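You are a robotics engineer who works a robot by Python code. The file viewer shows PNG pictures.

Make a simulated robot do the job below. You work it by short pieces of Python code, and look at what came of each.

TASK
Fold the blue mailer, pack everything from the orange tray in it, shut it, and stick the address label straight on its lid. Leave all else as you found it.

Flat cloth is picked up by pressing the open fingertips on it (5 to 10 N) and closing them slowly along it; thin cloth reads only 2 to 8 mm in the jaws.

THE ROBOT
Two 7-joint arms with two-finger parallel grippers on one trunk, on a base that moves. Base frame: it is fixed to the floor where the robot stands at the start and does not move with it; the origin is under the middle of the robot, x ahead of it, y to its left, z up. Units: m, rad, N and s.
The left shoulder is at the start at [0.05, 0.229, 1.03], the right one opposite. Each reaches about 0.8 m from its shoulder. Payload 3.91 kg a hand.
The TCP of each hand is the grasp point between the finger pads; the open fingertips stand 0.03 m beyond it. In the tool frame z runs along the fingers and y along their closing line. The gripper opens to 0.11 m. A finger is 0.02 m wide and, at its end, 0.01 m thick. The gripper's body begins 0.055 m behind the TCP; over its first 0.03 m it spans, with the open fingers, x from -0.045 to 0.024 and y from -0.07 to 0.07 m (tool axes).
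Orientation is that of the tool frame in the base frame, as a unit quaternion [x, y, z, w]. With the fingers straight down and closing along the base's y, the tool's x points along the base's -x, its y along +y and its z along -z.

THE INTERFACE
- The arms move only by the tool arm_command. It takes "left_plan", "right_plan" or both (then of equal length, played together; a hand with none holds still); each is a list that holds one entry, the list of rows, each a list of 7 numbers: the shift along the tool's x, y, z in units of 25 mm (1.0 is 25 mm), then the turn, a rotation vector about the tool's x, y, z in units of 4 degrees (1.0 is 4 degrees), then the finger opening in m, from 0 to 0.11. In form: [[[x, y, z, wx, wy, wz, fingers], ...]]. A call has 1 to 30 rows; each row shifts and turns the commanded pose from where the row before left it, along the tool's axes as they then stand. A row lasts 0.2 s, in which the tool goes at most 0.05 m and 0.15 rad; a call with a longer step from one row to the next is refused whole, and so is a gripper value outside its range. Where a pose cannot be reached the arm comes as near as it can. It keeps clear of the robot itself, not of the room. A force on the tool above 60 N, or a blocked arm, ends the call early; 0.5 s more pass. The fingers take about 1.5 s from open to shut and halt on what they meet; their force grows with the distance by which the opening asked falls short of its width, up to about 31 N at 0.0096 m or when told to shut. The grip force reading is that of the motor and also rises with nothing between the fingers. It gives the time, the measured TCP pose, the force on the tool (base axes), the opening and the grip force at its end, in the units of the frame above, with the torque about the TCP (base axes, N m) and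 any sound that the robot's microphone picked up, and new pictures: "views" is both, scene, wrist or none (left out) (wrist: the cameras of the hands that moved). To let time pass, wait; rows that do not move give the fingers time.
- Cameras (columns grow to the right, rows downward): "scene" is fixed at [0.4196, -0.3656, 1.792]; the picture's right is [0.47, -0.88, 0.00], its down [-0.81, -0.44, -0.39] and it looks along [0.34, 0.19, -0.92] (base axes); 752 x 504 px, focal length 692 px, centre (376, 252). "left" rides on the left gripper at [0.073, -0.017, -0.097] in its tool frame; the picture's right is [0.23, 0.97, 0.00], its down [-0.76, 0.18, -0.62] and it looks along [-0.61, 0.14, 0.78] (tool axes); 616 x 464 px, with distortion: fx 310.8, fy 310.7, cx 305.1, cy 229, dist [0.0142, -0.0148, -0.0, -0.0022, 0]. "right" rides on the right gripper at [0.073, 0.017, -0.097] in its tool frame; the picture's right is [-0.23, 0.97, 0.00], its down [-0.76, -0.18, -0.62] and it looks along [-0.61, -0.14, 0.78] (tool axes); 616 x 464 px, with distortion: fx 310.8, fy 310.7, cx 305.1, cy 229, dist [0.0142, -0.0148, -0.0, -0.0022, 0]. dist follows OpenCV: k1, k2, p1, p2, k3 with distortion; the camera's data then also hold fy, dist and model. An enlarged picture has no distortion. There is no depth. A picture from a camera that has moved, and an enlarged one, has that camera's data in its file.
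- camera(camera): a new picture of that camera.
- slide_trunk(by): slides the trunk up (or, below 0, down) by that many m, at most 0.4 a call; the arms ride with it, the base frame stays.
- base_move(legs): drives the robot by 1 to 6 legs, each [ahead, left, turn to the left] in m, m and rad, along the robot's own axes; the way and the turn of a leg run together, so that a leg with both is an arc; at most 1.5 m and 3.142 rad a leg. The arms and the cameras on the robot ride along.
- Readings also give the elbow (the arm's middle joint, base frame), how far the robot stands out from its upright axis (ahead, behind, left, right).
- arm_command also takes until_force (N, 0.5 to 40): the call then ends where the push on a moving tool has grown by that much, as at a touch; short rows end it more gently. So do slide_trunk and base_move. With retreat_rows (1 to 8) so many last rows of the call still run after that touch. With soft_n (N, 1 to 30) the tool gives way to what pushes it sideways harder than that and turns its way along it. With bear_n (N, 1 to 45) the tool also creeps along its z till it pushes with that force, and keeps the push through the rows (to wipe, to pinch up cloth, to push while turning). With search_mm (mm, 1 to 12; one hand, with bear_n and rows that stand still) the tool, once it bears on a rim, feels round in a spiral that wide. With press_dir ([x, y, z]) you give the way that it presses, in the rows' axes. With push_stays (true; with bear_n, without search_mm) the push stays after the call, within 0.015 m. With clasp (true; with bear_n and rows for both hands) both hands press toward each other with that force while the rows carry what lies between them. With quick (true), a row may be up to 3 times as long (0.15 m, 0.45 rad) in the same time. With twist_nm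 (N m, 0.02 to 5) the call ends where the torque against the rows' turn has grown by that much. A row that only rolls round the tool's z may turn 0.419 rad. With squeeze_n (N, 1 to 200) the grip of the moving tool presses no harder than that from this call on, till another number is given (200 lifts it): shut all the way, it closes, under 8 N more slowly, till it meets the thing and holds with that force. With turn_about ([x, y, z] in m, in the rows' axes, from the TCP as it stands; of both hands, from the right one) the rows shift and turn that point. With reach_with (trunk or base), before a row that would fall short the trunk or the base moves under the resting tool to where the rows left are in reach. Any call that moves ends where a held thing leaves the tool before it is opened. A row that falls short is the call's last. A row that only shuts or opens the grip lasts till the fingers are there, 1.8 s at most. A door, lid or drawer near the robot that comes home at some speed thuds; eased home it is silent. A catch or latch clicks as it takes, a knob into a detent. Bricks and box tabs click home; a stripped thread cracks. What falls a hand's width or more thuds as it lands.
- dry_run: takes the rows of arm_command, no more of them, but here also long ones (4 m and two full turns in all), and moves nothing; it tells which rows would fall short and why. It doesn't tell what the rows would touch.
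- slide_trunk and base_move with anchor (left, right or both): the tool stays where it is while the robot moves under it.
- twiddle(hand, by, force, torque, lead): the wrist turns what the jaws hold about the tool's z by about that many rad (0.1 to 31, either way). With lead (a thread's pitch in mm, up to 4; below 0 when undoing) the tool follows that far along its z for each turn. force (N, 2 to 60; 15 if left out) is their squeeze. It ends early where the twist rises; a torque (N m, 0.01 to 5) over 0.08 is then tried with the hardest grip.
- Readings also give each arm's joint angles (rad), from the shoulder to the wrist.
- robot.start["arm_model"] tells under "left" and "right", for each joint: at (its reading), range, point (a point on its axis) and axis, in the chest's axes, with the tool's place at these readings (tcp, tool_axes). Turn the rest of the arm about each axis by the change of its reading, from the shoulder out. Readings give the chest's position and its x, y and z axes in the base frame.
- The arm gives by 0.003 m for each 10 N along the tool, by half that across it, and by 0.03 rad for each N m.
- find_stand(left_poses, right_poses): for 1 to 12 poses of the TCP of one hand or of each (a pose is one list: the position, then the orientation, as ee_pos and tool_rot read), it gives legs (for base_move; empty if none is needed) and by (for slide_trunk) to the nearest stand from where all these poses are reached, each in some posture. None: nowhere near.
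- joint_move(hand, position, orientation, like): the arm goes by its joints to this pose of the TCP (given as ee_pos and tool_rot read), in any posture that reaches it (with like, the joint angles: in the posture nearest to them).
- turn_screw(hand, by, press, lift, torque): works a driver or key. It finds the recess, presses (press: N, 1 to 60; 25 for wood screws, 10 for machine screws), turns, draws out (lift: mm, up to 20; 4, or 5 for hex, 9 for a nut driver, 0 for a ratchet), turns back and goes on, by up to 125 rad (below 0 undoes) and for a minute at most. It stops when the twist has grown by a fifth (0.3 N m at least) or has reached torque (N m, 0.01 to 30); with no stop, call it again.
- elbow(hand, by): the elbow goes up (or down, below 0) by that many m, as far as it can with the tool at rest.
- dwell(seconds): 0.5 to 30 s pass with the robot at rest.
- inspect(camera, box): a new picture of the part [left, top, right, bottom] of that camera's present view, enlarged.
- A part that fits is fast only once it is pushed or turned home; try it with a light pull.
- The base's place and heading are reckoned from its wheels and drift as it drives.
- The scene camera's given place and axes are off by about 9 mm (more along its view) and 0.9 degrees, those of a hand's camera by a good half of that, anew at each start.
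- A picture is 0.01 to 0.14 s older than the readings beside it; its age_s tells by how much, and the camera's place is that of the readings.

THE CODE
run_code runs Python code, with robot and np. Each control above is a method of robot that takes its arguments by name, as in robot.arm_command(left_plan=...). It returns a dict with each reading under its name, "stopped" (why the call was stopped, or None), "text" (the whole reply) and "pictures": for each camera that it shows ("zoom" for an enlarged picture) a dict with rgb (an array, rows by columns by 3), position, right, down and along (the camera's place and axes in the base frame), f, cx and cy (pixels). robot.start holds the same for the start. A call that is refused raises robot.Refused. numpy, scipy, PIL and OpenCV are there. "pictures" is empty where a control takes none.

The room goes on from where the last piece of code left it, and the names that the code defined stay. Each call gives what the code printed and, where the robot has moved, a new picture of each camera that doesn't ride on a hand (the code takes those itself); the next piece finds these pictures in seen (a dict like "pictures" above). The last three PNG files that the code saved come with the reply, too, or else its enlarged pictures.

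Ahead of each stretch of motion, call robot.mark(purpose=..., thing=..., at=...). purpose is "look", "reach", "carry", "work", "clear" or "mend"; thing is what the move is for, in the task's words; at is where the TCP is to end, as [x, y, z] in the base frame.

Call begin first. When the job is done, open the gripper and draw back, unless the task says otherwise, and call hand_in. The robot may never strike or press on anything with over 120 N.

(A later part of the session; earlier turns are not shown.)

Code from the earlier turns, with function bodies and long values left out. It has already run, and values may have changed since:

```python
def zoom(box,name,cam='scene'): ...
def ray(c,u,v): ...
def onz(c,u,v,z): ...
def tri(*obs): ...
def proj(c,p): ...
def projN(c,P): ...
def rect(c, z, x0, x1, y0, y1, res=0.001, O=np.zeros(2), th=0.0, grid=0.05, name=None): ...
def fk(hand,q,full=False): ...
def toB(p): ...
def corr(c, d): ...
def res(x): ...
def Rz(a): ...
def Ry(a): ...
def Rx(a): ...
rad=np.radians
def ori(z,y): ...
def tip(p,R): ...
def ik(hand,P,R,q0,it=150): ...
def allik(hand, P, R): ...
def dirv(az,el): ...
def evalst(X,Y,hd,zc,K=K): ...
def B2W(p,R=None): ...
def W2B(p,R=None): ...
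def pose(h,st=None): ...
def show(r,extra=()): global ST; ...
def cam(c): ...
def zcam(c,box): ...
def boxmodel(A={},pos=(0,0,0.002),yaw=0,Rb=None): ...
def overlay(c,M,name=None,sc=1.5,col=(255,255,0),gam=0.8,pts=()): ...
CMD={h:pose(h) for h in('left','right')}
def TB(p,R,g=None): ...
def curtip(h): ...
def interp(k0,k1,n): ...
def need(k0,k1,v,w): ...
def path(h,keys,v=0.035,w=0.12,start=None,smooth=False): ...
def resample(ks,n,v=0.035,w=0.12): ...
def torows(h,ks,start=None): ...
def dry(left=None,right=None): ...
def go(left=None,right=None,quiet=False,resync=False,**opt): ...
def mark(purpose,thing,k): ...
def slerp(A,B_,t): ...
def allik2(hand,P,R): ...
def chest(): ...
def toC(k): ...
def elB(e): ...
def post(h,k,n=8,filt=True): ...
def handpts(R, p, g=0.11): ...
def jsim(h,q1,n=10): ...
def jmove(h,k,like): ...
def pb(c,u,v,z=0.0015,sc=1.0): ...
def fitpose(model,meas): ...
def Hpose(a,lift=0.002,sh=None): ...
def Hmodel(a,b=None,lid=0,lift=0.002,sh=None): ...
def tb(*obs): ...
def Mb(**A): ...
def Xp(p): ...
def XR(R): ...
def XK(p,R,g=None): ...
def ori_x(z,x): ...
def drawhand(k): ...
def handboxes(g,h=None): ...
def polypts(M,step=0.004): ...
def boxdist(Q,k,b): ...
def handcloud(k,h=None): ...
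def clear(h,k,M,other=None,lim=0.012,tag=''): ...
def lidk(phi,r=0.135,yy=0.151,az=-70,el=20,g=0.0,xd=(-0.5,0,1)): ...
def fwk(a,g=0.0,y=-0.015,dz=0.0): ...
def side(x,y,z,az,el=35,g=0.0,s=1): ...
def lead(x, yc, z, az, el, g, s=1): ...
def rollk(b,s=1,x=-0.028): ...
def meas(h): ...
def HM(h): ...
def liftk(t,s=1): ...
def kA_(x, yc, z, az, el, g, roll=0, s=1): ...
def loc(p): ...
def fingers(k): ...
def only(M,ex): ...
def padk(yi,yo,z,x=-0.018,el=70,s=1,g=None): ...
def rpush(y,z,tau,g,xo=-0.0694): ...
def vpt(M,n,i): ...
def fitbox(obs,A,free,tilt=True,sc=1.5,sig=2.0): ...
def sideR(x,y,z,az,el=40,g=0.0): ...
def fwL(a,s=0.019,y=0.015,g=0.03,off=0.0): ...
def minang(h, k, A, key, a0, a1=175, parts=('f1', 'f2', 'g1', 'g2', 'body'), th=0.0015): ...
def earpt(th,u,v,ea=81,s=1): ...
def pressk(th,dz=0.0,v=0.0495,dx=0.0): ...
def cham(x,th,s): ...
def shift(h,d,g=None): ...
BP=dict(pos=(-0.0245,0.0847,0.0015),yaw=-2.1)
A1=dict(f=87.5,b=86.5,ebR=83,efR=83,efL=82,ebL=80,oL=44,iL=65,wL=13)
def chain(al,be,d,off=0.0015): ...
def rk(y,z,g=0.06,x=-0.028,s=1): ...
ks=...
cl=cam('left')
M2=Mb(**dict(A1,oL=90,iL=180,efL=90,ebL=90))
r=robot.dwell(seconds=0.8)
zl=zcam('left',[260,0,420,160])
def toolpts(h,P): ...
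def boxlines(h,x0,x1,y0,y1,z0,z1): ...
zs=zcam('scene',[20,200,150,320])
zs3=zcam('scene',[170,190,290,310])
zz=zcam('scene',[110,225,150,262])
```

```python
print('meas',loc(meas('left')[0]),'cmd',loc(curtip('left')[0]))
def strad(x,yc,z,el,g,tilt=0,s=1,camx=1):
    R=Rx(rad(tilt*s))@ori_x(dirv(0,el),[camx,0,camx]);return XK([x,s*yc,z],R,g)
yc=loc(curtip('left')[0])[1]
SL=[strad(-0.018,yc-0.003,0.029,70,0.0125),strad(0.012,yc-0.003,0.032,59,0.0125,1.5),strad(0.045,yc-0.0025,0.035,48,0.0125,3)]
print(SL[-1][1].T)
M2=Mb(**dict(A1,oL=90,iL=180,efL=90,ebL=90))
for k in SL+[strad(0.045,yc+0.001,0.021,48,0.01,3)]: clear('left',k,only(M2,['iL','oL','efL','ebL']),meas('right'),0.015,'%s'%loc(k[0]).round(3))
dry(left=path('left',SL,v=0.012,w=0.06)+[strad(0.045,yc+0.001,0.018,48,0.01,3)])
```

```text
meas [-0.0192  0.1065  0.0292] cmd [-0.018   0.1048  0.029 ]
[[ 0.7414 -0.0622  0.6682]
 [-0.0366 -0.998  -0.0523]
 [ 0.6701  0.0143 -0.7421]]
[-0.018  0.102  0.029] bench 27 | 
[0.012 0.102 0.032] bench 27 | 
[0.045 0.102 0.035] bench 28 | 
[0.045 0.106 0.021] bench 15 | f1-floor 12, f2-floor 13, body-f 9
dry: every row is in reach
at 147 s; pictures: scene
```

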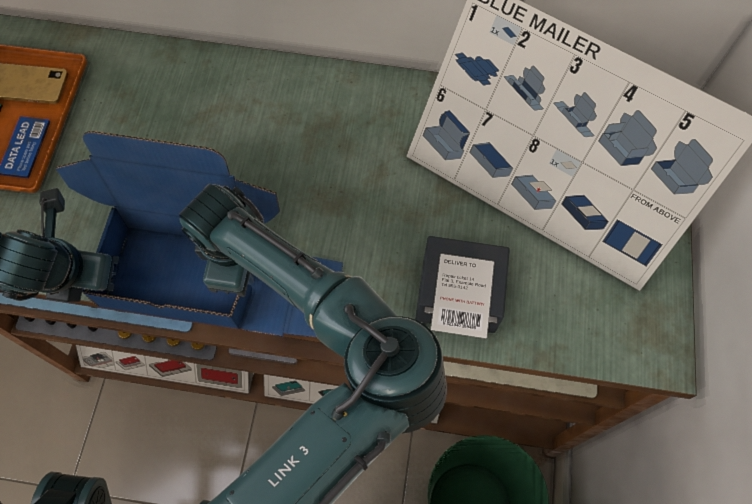

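```python
SL=[strad(-0.018,0.103,0.029,70,0.014),strad(0.012,0.104,0.032,59,0.015,1.5),strad(0.045,0.1045,0.035,48,0.016,3)]
kR=shift('right',[0,0,-0.0035])
mark('work','blue mailer left side wall',SL[-1])
pl=[SL[0],SL[0]]+path('left',SL[1:],v=0.01,w=0.06,start=SL[0])
r=go(left=pl,right=path('right',[kR],v=0.002))
print(loc(meas('left')[0]),loc(meas('right')[0]))
zs=zcam('scene',[30,120,330,350]);overlay(zs,M2,'s.png',sc=1.5)
cl=cam('left');overlay(cl,M2,'l.png',gam=0.6)
cr=cam('right');overlay(cr,M2,'r.png',gam=0.7)
```

```text
t 149.6 stopped: None
  left tipB [0.0188 0.1848 0.0358] z [ 0.66 -0.01 -0.75] y [-0.06 -1.   -0.05] F_B [-5.5 -1.4  5.8] T_B [-0.07  0.42 -0.56] w 0.0184 gf 11.6
  right tipB [-0.0268 -0.0267  0.0513] z [ 0.09  0.   -1.  ] y [-0.99  0.05 -0.09] F_B [ 2.4  0.7 14.3] T_B [ 0.02  0.14 -0.07] w 0.013 gf 0.0
  | left joints allow a turn about the tool's z of: [5.236, -1.571]
  | right joints allow a turn about the tool's z of: [3.491, -2.443]
  lag left [-0.0052 -0.002   0.0011] 0.029
  lag right [0.0032 0.0006 0.0066] 0.009
[0.0396 0.1016 0.0358] [ 0.0018 -0.1114  0.0513]
at 150 s; pictures: scene, s.png, l.png, r.png
```

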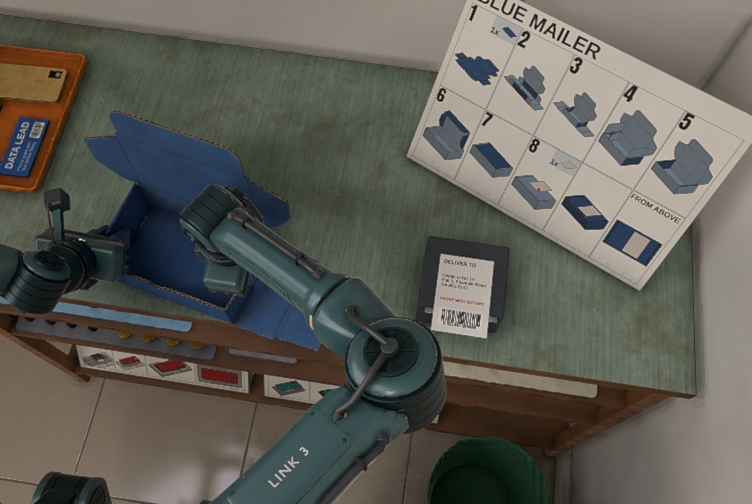

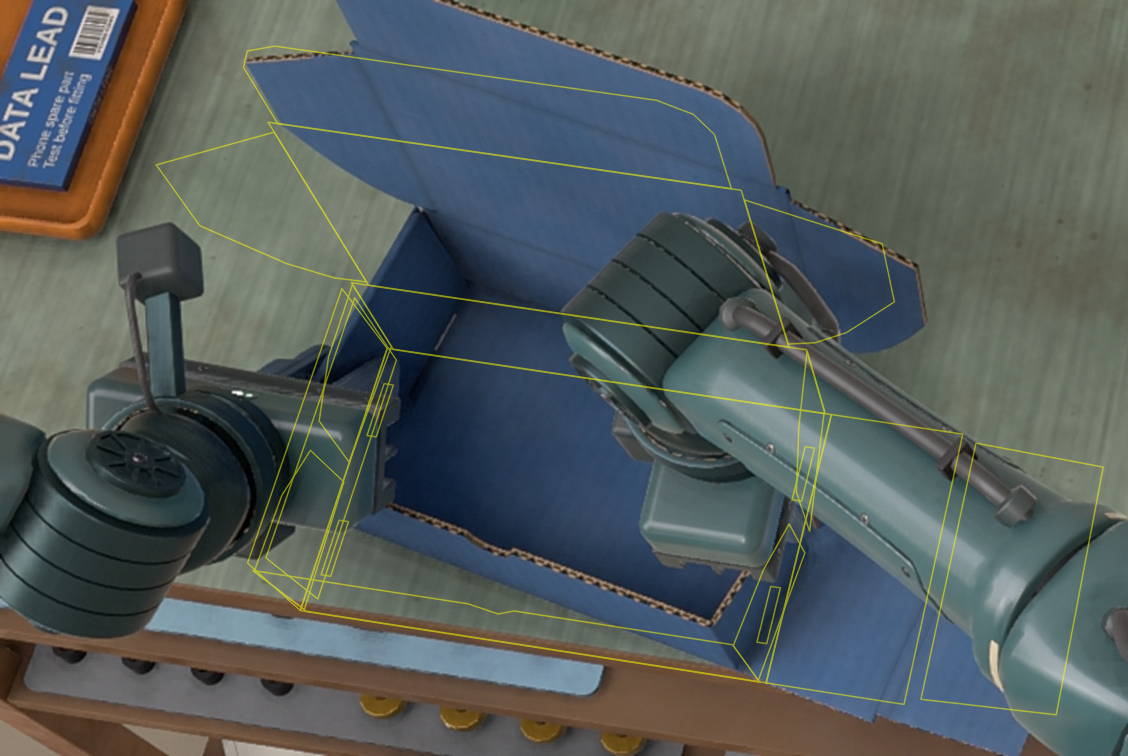

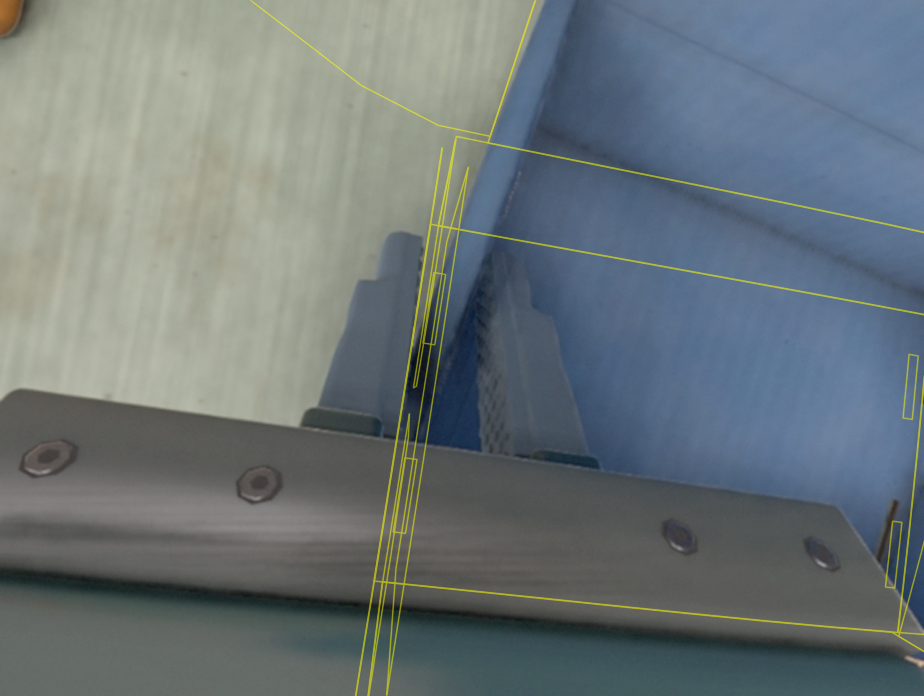

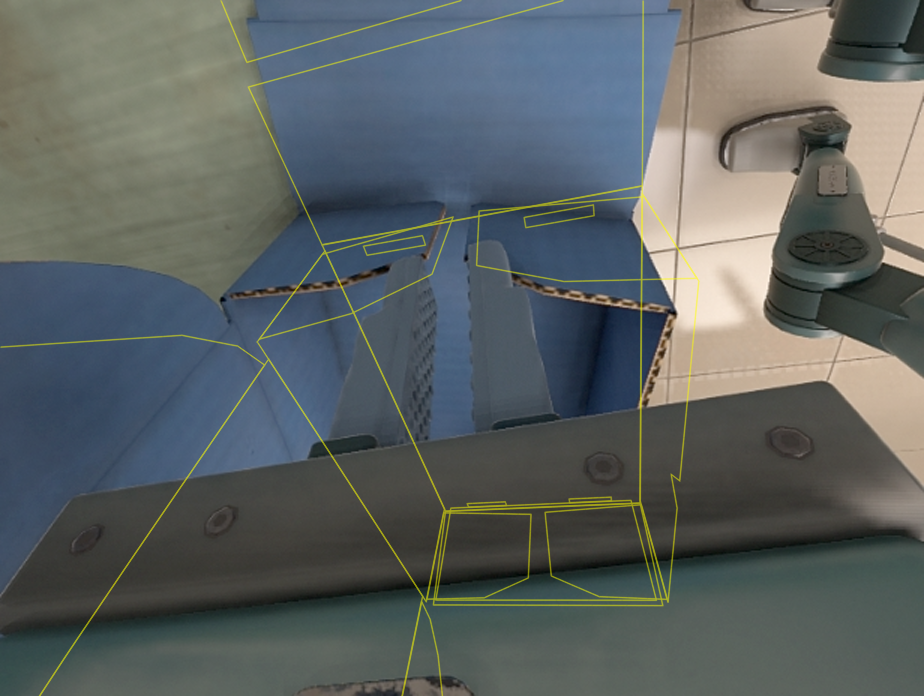

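```python
BP0=dict(BP)
BP=dict(pos=(-0.005,0.082,0.0015),yaw=-14)
obs=[(cr,'oR',2,(247,19)),(cr,'oR',3,(683,11)),(cr,'b',0,(298,211)),(cr,'b',3,(225,298)),(cr,'f',0,(634,218)),(cr,'f',6,(674,313)),(cr,'efR',3,(556,293)),(cr,'ebR',3,(332,285)),
(zs,'b',1,(466,285)),(zs,'b',2,(424,208)),(zs,'f',4,(497,551)),(zs,'f',6,(712,622)),(zs,'oR',3,(873,721))]
x,M=fitbox(obs,dict(A1,f=89,b=88,oL=90,iL=180,efL=90,ebL=90),['f','b','ebR','efR'],tilt=True)
overlay(zs,M,'s.png');overlay(cl,M,'l.png',gam=0.6);overlay(cr,M,'r.png')
```

```text
pos [-0.0016  0.0764  0.0016] roll,pitch,yaw [ -1.2   0.4 -13.9] {'f': 89.7, 'b': 86.9, 'ebR': 80.8, 'efR': 83.1} res px [5. 2. 6. 3. 0. 4. 6. 1. 7. 5. 2. 3. 3.]
at 150 s; pictures: s.png, l.png, r.png
```

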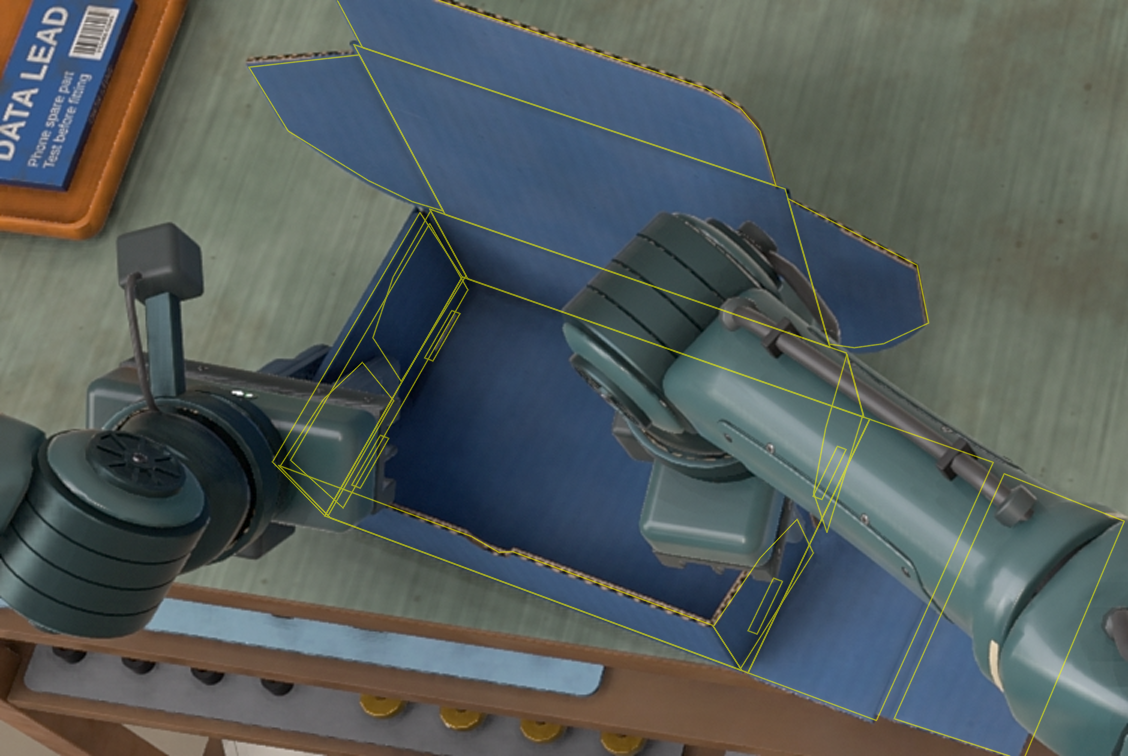

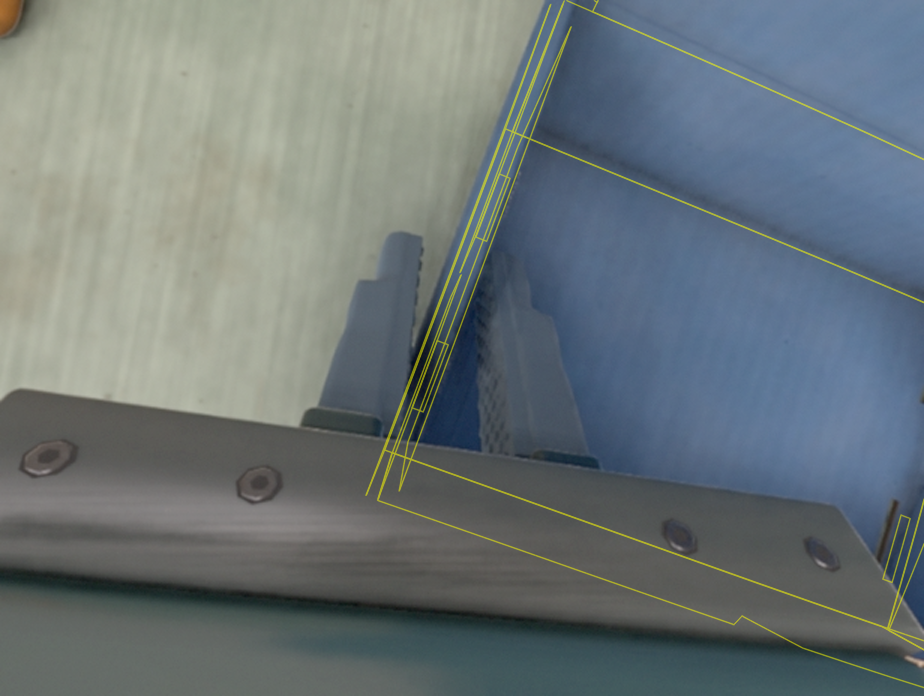

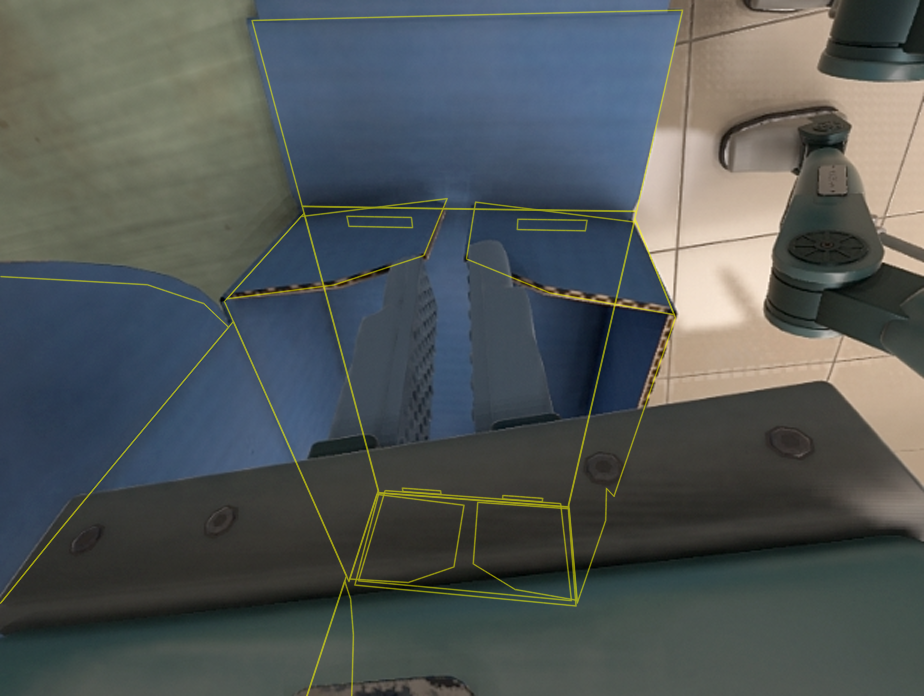

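```python
BP=dict(BP0)
def handboxes(g,h=None):
    cy={'left':(-0.034,0.0),'right':(0.0,0.034),None:(-0.034,0.034)}[h];ry=max(0.058,g/2+0.017)
    return dict(f1=(-.01,.01,g/2,g/2+.01,.008,.03),f2=(-.01,.01,-g/2-.01,-g/2,.008,.03),g1=(-.011,.011,g/2,g/2+.016,-.055,.008),g2=(-.011,.011,-g/2-.016,-g/2,-.055,.008),
      body=(-.024,.024,-ry,ry,-.105,-.055),bump=(-.045,-.024,-.02,.02,-.103,-.068),wrist=(-.042,.042,-.042,.042,-.235,-.105),cam=(.058,.097,*cy,-.125,-.087),stalk=(.03,.07,*cy,-.13,-.105))
kLc=strad(-0.005,0.1058,0.035,48,0.008,3)
M2=Mb(**dict(A1,b=87,oL=90,iL=180,efL=90,ebL=90))
def topk(x,el,az=90,z=0.0705,y=0.1035,s=1):
    R=ori_x(dirv(az*s,el),[0,0,-1]);return XK(np.array([x,y*s,z])-0.008*R[:,0],R,0.0)
for el in(55,65,72):
  for x,az in((0.008,90),(0.018,80),(0.028,70)):
    clear('right',topk(x,el,az,0.066),only(M2,['iL','oL','efL','ebL']),kLc,0.02,'el %d x %.3f az %d'%(el,x,az))
```

```text
el 55 x 0.008 az 90 bench 66 | f1-HAND 12, f2-HAND 20, body-lid 7, body-t 11, body-wL 18, body-HAND 7, bump-HAND 12
el 55 x 0.018 az 80 bench 66 | body-lid 3, body-t 10, body-HAND 6, bump-HAND 11
el 55 x 0.028 az 70 bench 66 | body-lid -0, body-t 11, body-HAND 5, bump-HAND 15, wrist-HAND 14
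el 65 x 0.008 az 90 bench 66 | f1-HAND 12, body-lid 8, body-t 11, body-wL 9, body-HAND 4, bump-HAND -1, wrist-HAND 7
el 65 x 0.018 az 80 bench 66 | body-lid 2, body-t 6, body-wL 10, body-HAND -1, bump-HAND 8, wrist-HAND 3
el 65 x 0.028 az 70 bench 66 | body-lid -3, body-t 2, body-wL 17, body-HAND -5, bump-HAND 15, wrist-t 14, wrist-HAND 8
el 72 x 0.008 az 90 bench 66 | f1-HAND 12, body-lid 8, body-t 11, body-wL 6, body-HAND -6, bump-HAND -1, wrist-HAND 0
el 72 x 0.018 az 80 bench 66 | body-lid -0, body-t 3, body-wL -1, body-HAND -11, bump-HAND 9, wrist-t 18, wrist-HAND 2
el 72 x 0.028 az 70 bench 66 | body-lid -6, body-t -2, body-wL 6, body-HAND -14, bump-wL 17, bump-HAND 19, wrist-lid 17, wrist-t 8, wrist-HAND 5
at 150 s; pictures: none, as the robot has not moved
```

```python
def topk2(x,el,az=90,z=0.0705,y=0.1035,o=0.006):
    R=ori_x(dirv(az,el),[-1,0,0]);d=R[:,1]*np.sign(R[2,1]);return XK(np.array([x,y,z])+o*d,R,0.0)
for elL in(48,43):
  kLc=strad(-0.005,0.1058,0.035,elL,0.008,3)
  for el in(50,60,70):
    for x,az in((0.012,90),(0.02,90),(0.018,100)):
      clear('right',topk2(x,el,az,0.066),only(M2,['iL','oL','efL','ebL']),kLc,0.025,'L%d el %d x %.3f az %d'%(elL,el,x,az))
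```

```text
L48 el 50 x 0.012 az 90 bench 64 | f1-HAND 17, f2-HAND 14, g2-HAND 23, body-HAND 9, bump-lid 16, bump-t 21, wrist-lid 20, wrist-t 23, cam-HAND -1
L48 el 50 x 0.020 az 90 bench 64 | f1-HAND 24, f2-HAND 20, body-HAND 12, bump-lid 9, bump-t 14, wrist-lid 12, wrist-t 15, cam-HAND 3
L48 el 50 x 0.018 az 100 bench 64 | f1-HAND 23, f2-HAND 20, body-lid 17, body-t 20, body-wL 23, body-HAND 18, bump-lid -3, bump-t 12, wrist-lid -5, wrist-t -9, cam-HAND 17
L48 el 60 x 0.012 az 90 bench 65 | f1-HAND 17, f2-HAND 15, g2-HAND 24, body-HAND -1, bump-lid 17, bump-t 20, wrist-lid 21, wrist-t 23, wrist-HAND 19, cam-HAND -2
L48 el 60 x 0.020 az 90 bench 65 | f1-HAND 24, f2-HAND 21, body-HAND 7, bump-lid 9, bump-t 12, bump-wL 22, wrist-lid 13, wrist-t 15, wrist-HAND 20, cam-HAND 1
L48 el 60 x 0.018 az 100 bench 64 | f1-HAND 22, f2-HAND 20, body-lid 21, body-t 23, body-wL 21, body-HAND 14, bump-lid 1, bump-t 3, bump-wL 18, wrist-lid 2, wrist-t -1, wrist-wL 25, cam-HAND 11
L48 el 70 x 0.012 az 90 bench 66 | f1-HAND 16, f2-HAND 15, body-HAND -1, bump-lid 18, bump-t 20, bump-wL 18, wrist-lid 22, wrist-t 23, wrist-HAND 2, cam-HAND -3, stalk-HAND 2
L48 el 70 x 0.020 az 90 bench 66 | f1-HAND 23, f2-HAND 21, body-wL 22, body-HAND 7, bump-lid 10, bump-t 12, bump-wL 11, wrist-lid 14, wrist-t 15, wrist-wL 25, wrist-HAND 6, cam-HAND -3, stalk-HAND 2
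L48 el 70 x 0.018 az 100 bench 65 | f1-HAND 22, f2-HAND 20, body-wL 19, body-HAND 12, bump-lid 5, bump-t 6, bump-wL 6, wrist-lid 8, wrist-t 7, wrist-wL 19, wrist-HAND 13, cam-HAND -2, stalk-HAND 4
L43 el 50 x 0.012 az 90 bench 64 | f1-HAND 19, f2-HAND 16, g2-HAND 24, body-HAND 15, bump-lid 16, bump-t 21, wrist-lid 20, wrist-t 23, cam-HAND 9
L43 el 50 x 0.020 az 90 bench 64 | f2-HAND 21, body-HAND 22, bump-lid 9, bump-t 14, wrist-lid 12, wrist-t 15, cam-HAND 14
L43 el 50 x 0.018 az 100 bench 64 | f2-HAND 21, body-lid 17, body-t 20, body-wL 23, bump-lid -3, bump-t 12, wrist-lid -5, wrist-t -9
L43 el 60 x 0.012 az 90 bench 65 | f1-HAND 19, f2-HAND 17, body-HAND 12, bump-lid 17, bump-t 20, wrist-lid 21, wrist-t 23, wrist-HAND 24, cam-HAND 6
L43 el 60 x 0.020 az 90 bench 65 | f1-HAND 25, f2-HAND 22, body-HAND 20, bump-lid 9, bump-t 12, bump-wL 22, wrist-lid 13, wrist-t 15, cam-HAND 12
L43 el 60 x 0.018 az 100 bench 64 | f1-HAND 24, f2-HAND 21, body-lid 21, body-t 23, body-wL 21, bump-lid 1, bump-t 3, bump-wL 18, wrist-lid 2, wrist-t -1, wrist-wL 25, cam-HAND 20
L43 el 70 x 0.012 az 90 bench 66 | f1-HAND 18, f2-HAND 17, body-HAND 12, bump-lid 18, bump-t 20, bump-wL 18, wrist-lid 22, wrist-t 23, wrist-HAND 13, cam-HAND -2, stalk-HAND 3
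L43 el 70 x 0.020 az 90 bench 66 | f1-HAND 24, f2-HAND 22, body-wL 22, body-HAND 20, bump-lid 10, bump-t 12, bump-wL 11, wrist-lid 14, wrist-t 15, wrist-wL 25, wrist-HAND 17, cam-HAND -2, stalk-HAND 4
L43 el 70 x 0.018 az 100 bench 65 | f1-HAND 23, f2-HAND 21, body-wL 19, body-HAND 25, bump-lid 5, bump-t 6, bump-wL 6, wrist-lid 8, wrist-t 7, wrist-wL 19, wrist-HAND 23, cam-HAND -1, stalk-HAND 8
at 150 s; pictures: none, as the robot has not moved
```

```python
kLc=strad(-0.005,0.1056,0.035,43,0.0,2)
k0=curtip('left')
ks=interp((k0[0],k0[1],0.015),(kLc[0],kLc[1],0.007),6)+[kLc,kLc,kLc]
mark('mend','blue mailer',kLc)
r=go(left=ks)
print(loc(meas('left')[0]),loc(meas('right')[0]))
zs=zcam('scene',[30,120,330,350]);overlay(zs,M2,'s.png',sc=1.5)
cl=cam('left');overlay(cl,M2,'l.png',gam=0.6)
cr=cam('right');overlay(cr,M2,'r.png',gam=0.7)
```

```text
t 151.4 stopped: None
  left tipB [-0.0225  0.1904  0.0374] z [ 0.73 -0.01 -0.68] y [-0.04 -1.   -0.02] F_B [2.7 3.9 6. ] T_B [-0.31  0.06 -0.01] w 0.0081 gf 31.9
  right tipB [-0.0272 -0.0268  0.0523] z [ 0.09  0.   -1.  ] y [-1.    0.04 -0.09] F_B [ 0.3 -0.2 18.2] T_B [-0.02  0.26  0.04] w 0.0131 gf 0.0
  | left joints allow a turn about the tool's z of: [5.411, -1.047]
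  lag left [0.0031 0.0003 0.0023] 0.015
[-0.0019  0.1057  0.0374] [ 0.0014 -0.1115  0.0523]
at 151 s; pictures: scene, s.png, l.png, r.png
```

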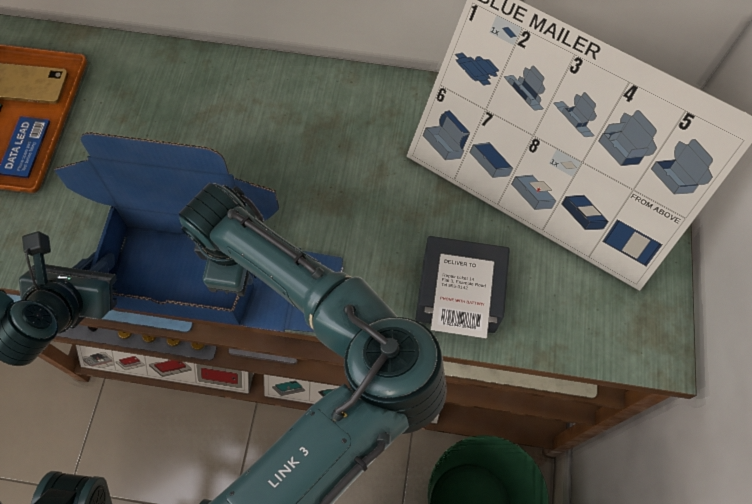

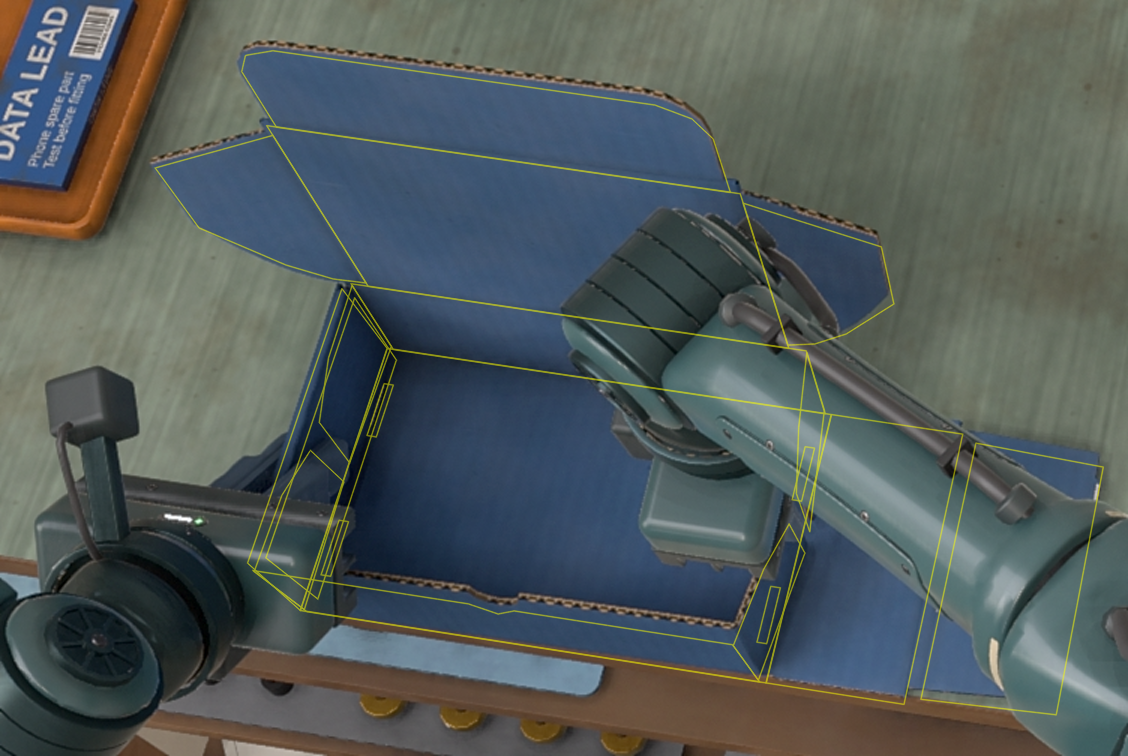

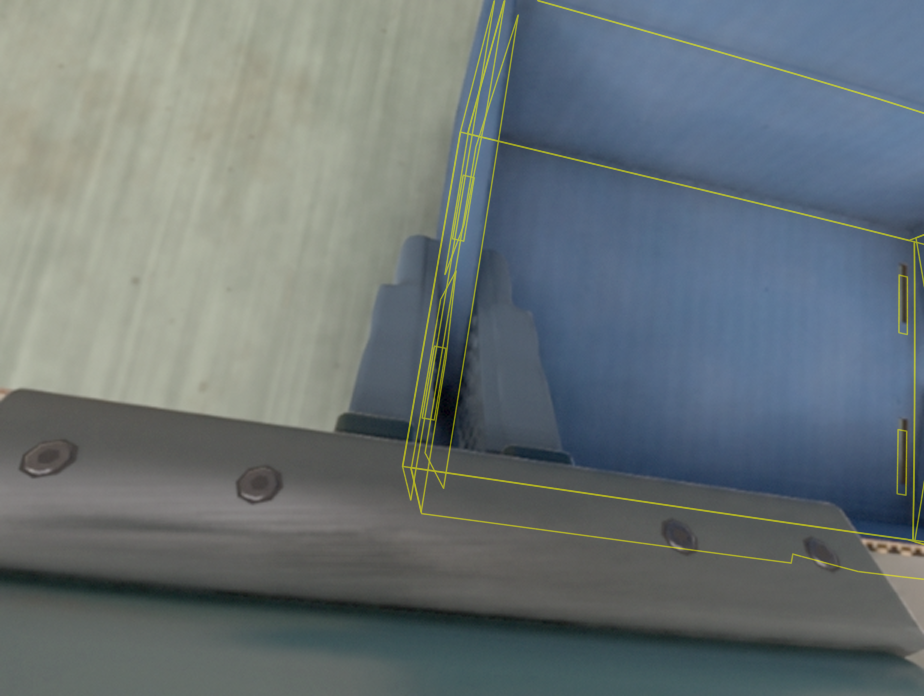

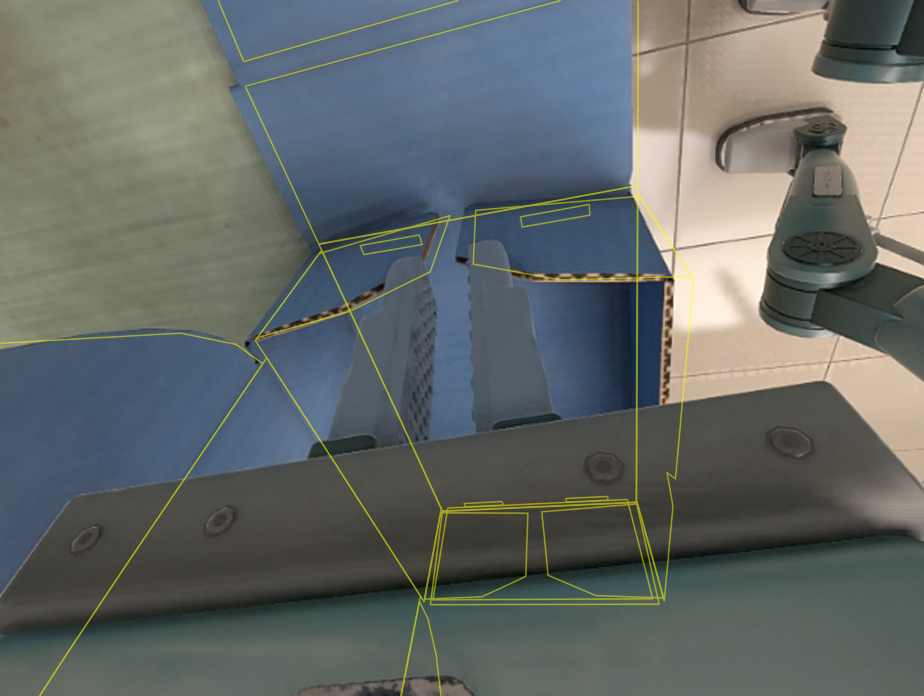

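```python
BP=dict(pos=(-0.0225,0.0855,0.0015),yaw=-1.3)
A2=dict(A1,f=91,b=87,oL=90,iL=180,efL=90,ebL=90);M2=Mb(**A2)
print(loc(meas('left')[0]))
CMD['right']=pose('right');k0=curtip('right')
kT=topk2(0.019,60,90,0.080,0.103,0.010)
KR=[(k0[0]+[-0.002,0,0.025],k0[1],0.013),(Xp([-0.012,-0.07,0.095]),slerp(k0[1],kT[1],0.4),0.004),(Xp([0.008,0.02,0.1]),slerp(k0[1],kT[1],0.9),0.0),topk2(0.018,60,90,0.092,0.085,0.010),kT]
pr=path('right',KR,smooth=True,w=0.14,v=0.03)
for k in pr: clear('right',k,M2,meas('left'),0.016,'%s'%loc(k[0]).round(3))
dry(right=pr+[topk2(0.019,60,90,0.06,0.101,0.010)])
```

```text
[-0.0024  0.1049  0.0374]
[-0.005 -0.108  0.076] bench 75 | 
[-0.007 -0.099  0.082] bench 83 | 
[-0.008 -0.09   0.087] bench 86 | 
[-0.009 -0.08   0.09 ] bench 89 | 
[-0.009 -0.069  0.093] bench 91 | 
[-0.008 -0.057  0.095] bench 92 | 
[-0.006 -0.043  0.096] bench 93 | wrist-t 15
[-0.003 -0.029  0.097] bench 94 | wrist-t 13
[ 0.001 -0.013  0.098] bench 94 | wrist-t 12
[0.004 0.004 0.099] bench 95 | wrist-t 13
[0.008 0.026 0.099] bench 95 | wrist-t 15
[0.013 0.055 0.099] bench 95 | bump-lid 15, bump-t 15
[0.017 0.085 0.096] bench 92 | bump-lid 13, bump-t 14
[0.019 0.112 0.085] bench 81 | f2-iL 16, bump-lid 11, bump-t 13, wrist-lid 15, wrist-t 16
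dry: every row is in reach
at 151 s; pictures: scene
```

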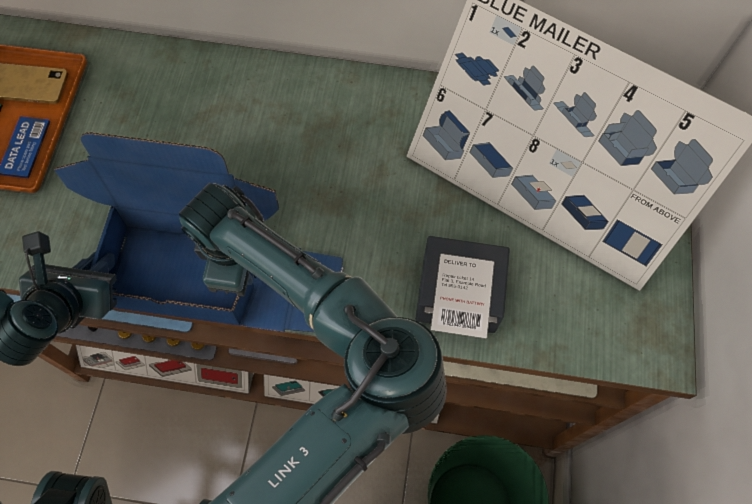

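```python
CMD['right']=B2W(kR[0]-0.03*kR[1][:,2],kR[1]);k0=curtip('right')
KR[0]=(k0[0]+[0.001,0,0.031],k0[1],0.013)
pr=path('right',KR,smooth=True,w=0.14,v=0.03)
mark('reach','blue mailer left wall top',kT)
r=go(right=pr)
print(loc(meas('left')[0]),loc(meas('right')[0]),loc(kT[0]))
cr=cam('right');overlay(cr,M2,'r.png',gam=0.7)
cl=cam('left');overlay(cl,M2,'l.png',gam=0.6)
zs=zcam('scene',[30,120,330,350]);overlay(zs,M2,'s.png',sc=1.5)
```

```text
t 154.8 stopped: None
  left tipB [-0.0227  0.1879  0.0372] z [ 0.73 -0.01 -0.68] y [-0.04 -1.   -0.02] F_B [0.4 1.7 6.3] T_B [-0.38 -0.02 -0.02] w 0.0083 gf 30.9
  right tipB [0.0007 0.1973 0.0832] z [ 0.01  0.5  -0.87] y [0.02 0.87 0.5 ] F_B [ 0.2  0.8 -0.1] T_B [0.01 0.03 0.02] w 0.0002 gf 24.3
  | right joints allow a turn about the tool's z of: [2.094, -3.84]
  lag right [ 0.0018  0.0006 -0.0018] 0.003
[-0.0026  0.1024  0.0372] [0.0207 0.1123 0.0832] [0.019  0.1117 0.085 ]
at 155 s; pictures: scene, r.png, l.png, s.png
```

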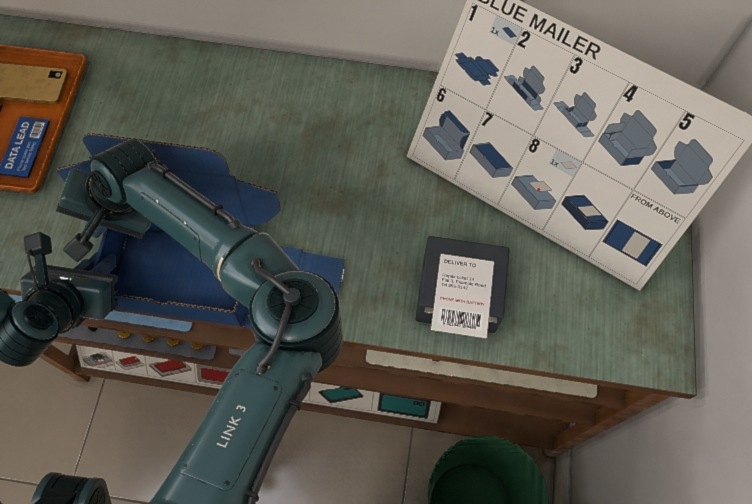

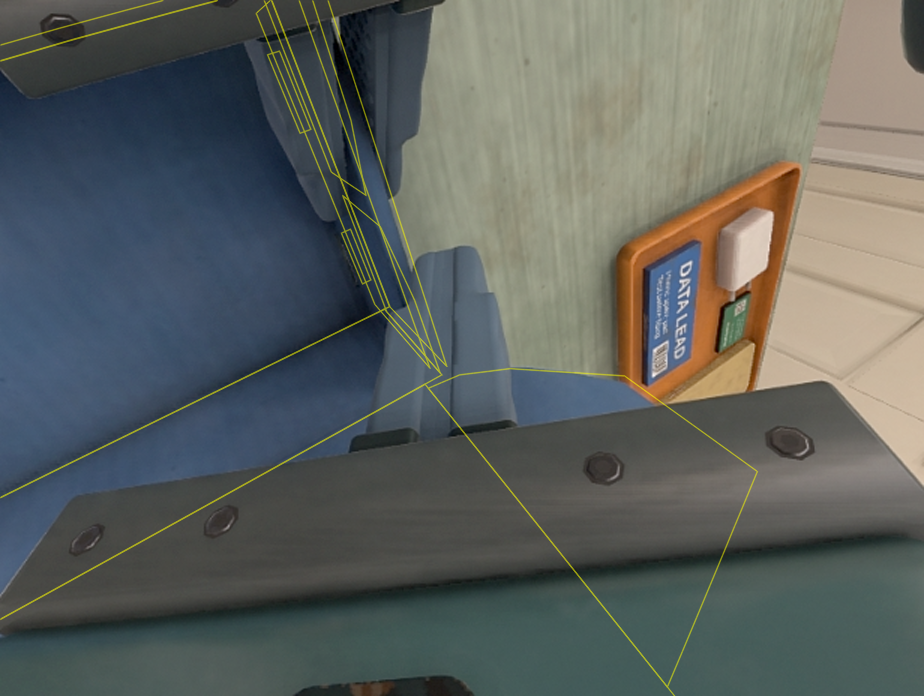

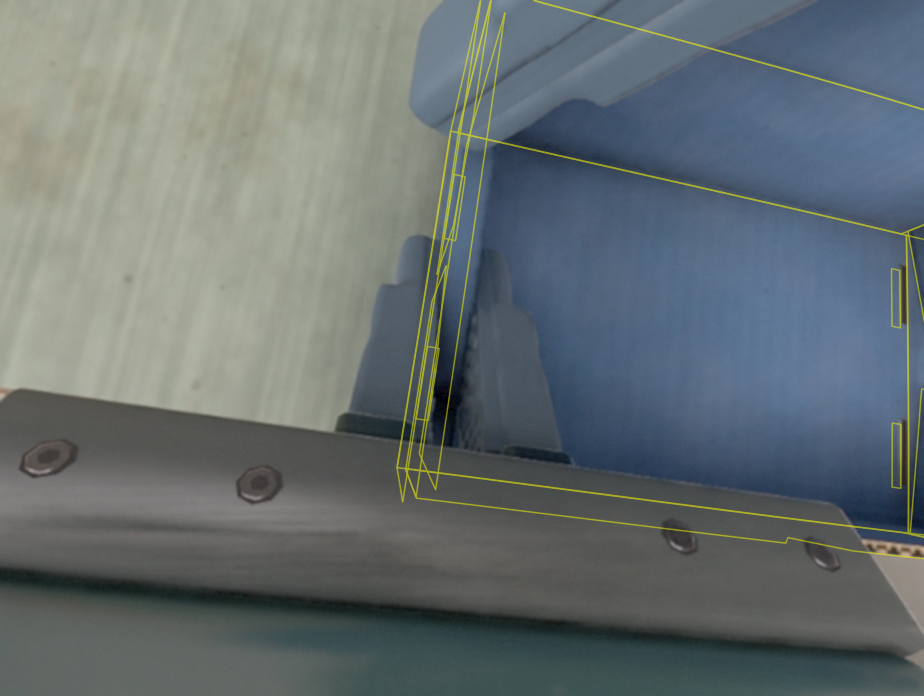

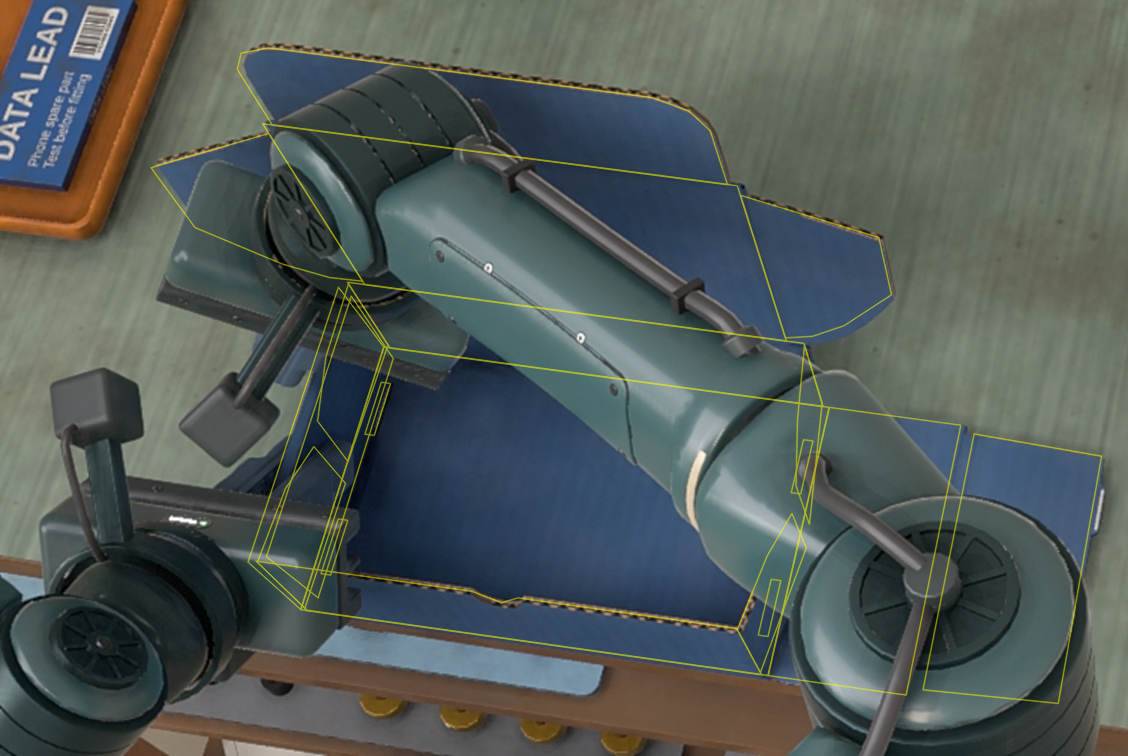

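```python
TRAY=[zcam('right',[400,90,560,290])]
overlay(TRAY[0],{},'tray.png',gam=0.8)
k=shift('right',[-0.001,-0.0035,-0.004]);k2=shift('right',[-0.001,-0.004,-0.018])
mark('work','blue mailer left wall top',k2)
r=go(right=path('right',[k,k2],v=0.003),until_force=14)
print(loc(meas('right')[0]))
r=go(left=[curtip('left')]*3,squeeze_n=8)
print(loc(meas('right')[0]))
cl=cam('left');overlay(cl,{},'l.png',gam=0.6)
zr=zcam('right',[190,90,330,230]);overlay(zr,{},'r.png',gam=0.55)
```

```text
t 156.5 stopped: None
  left tipB [-0.0227  0.1879  0.0372] z [ 0.73 -0.01 -0.68] y [-0.04 -1.   -0.02] F_B [1.9 0.8 4.4] T_B [-0.39  0.07 -0.03] w 0.0083 gf 30.9
  right tipB [-0.0009  0.194   0.0705] z [ 0.01  0.51 -0.86] y [0.01 0.86 0.51] F_B [-0.7  0.3  8.5] T_B [ 0.08 -0.04 -0.02] w 0.0002 gf 24.5
  | right joints allow a turn about the tool's z of: [2.618, -3.84]
  lag right [0.0012 0.0011 0.0034] 0.01
[0.0192 0.1089 0.0705]
t 157.3 stopped: None
  left tipB [-0.0228  0.188   0.0371] z [ 0.73 -0.01 -0.68] y [-0.04 -1.   -0.03] F_B [ 1.5 -0.6  5.6] T_B [-0.25 -0.2  -0.04] w 0.0093 gf 9.7
  right tipB [-0.0009  0.1939  0.0703] z [ 0.01  0.51 -0.86] y [0.01 0.86 0.51] F_B [-0.5  0.5  8.7] T_B [ 0.06 -0.06 -0.02] w 0.0002 gf 24.3
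  | left joints allow a turn about the tool's z of: [5.411, -1.047]
  lag left [ 0.0028 -0.0021  0.002 ] 0.01
[0.0191 0.1089 0.0703]
at 157 s; pictures: scene, tray.png, l.png, r.png
```

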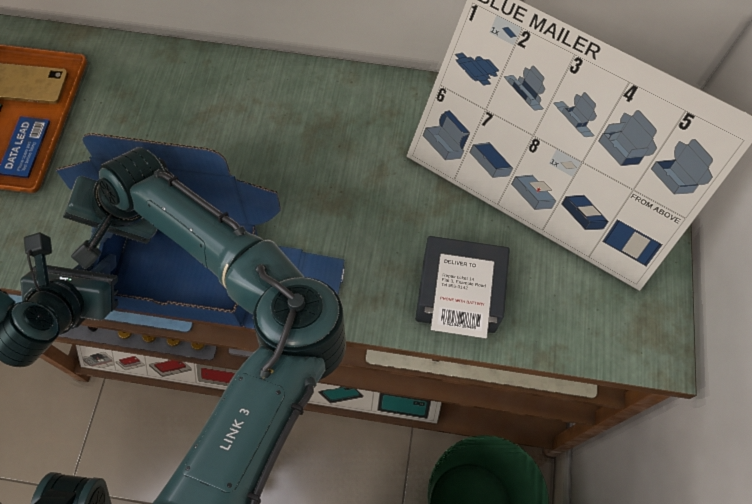

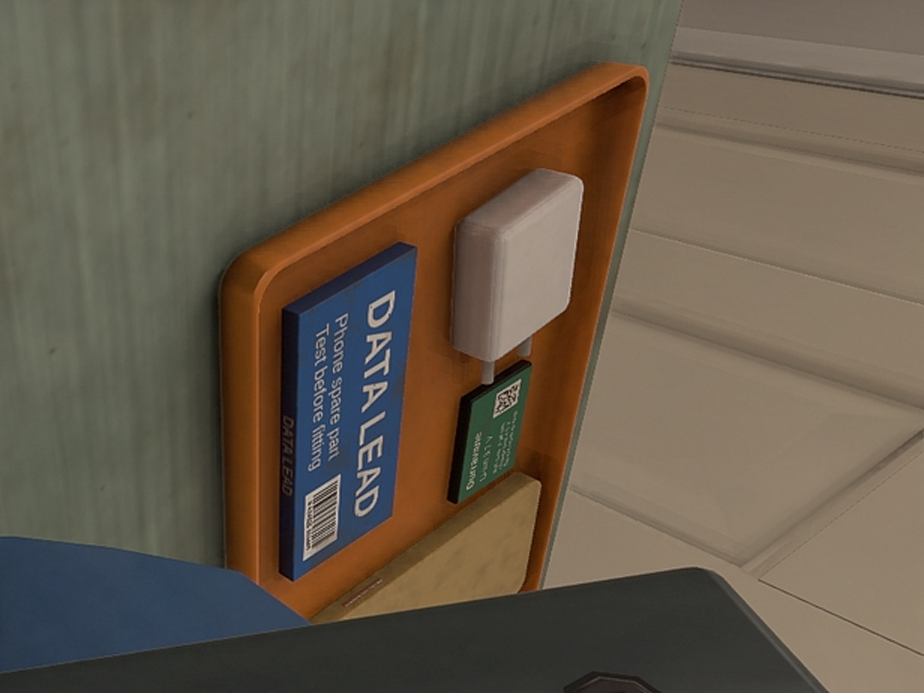

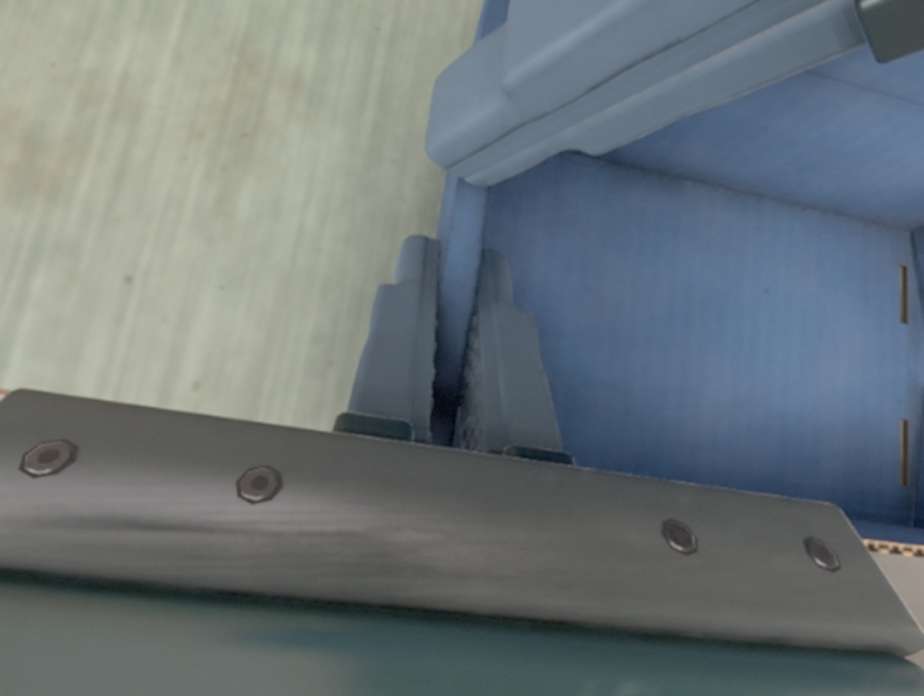

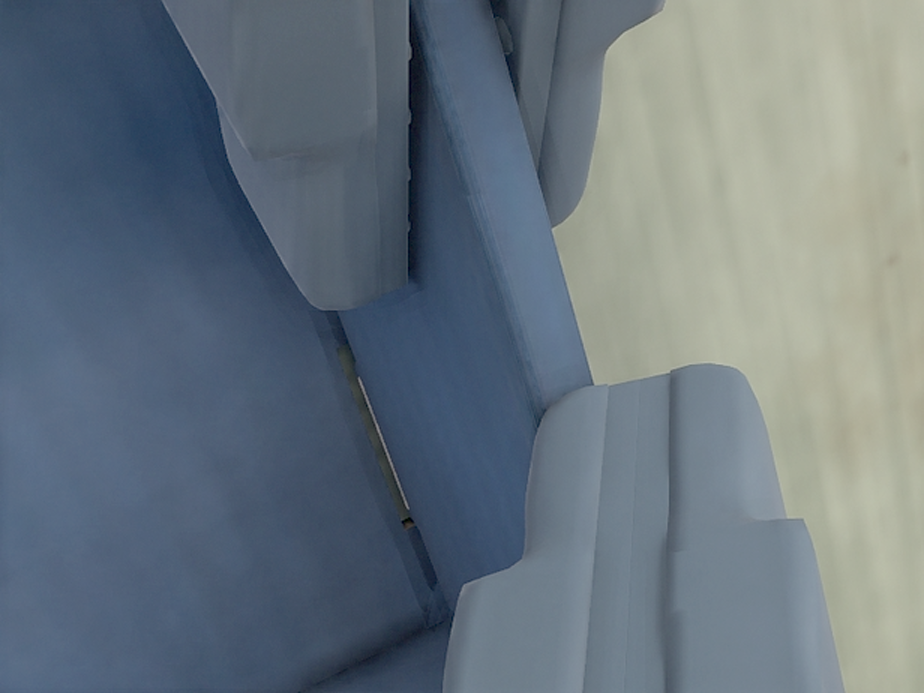

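```python
k2=shift('right',[0,-0.001,-0.009])
r=go(right=path('right',[k2],v=0.0015),until_force=20)
print(loc(meas('right')[0]))
cl=cam('left');overlay(cl,{},'l.png',gam=0.6)
zr=zcam('right',[190,90,330,230]);overlay(zr,{},'r.png',gam=0.55)
```

```text
t 158.9 stopped: None
  left tipB [-0.0227  0.188   0.0368] z [ 0.74 -0.01 -0.68] y [-0.04 -1.   -0.03] F_B [ 3.  -1.4  2.9] T_B [-0.23 -0.08 -0.03] w 0.009 gf 10.1
  right tipB [-0.0016  0.1931  0.0702] z [ 0.02  0.51 -0.86] y [0.01 0.86 0.52] F_B [-1.5 -1.  22.9] T_B [0.16 0.08 0.02] w 0.0002 gf 23.9
  | right joints allow a turn about the tool's z of: [2.618, -3.84]
  lag right [0.0003 0.0009 0.012 ] 0.02
[0.0185 0.108  0.0702]
at 159 s; pictures: scene, l.png, r.png
```

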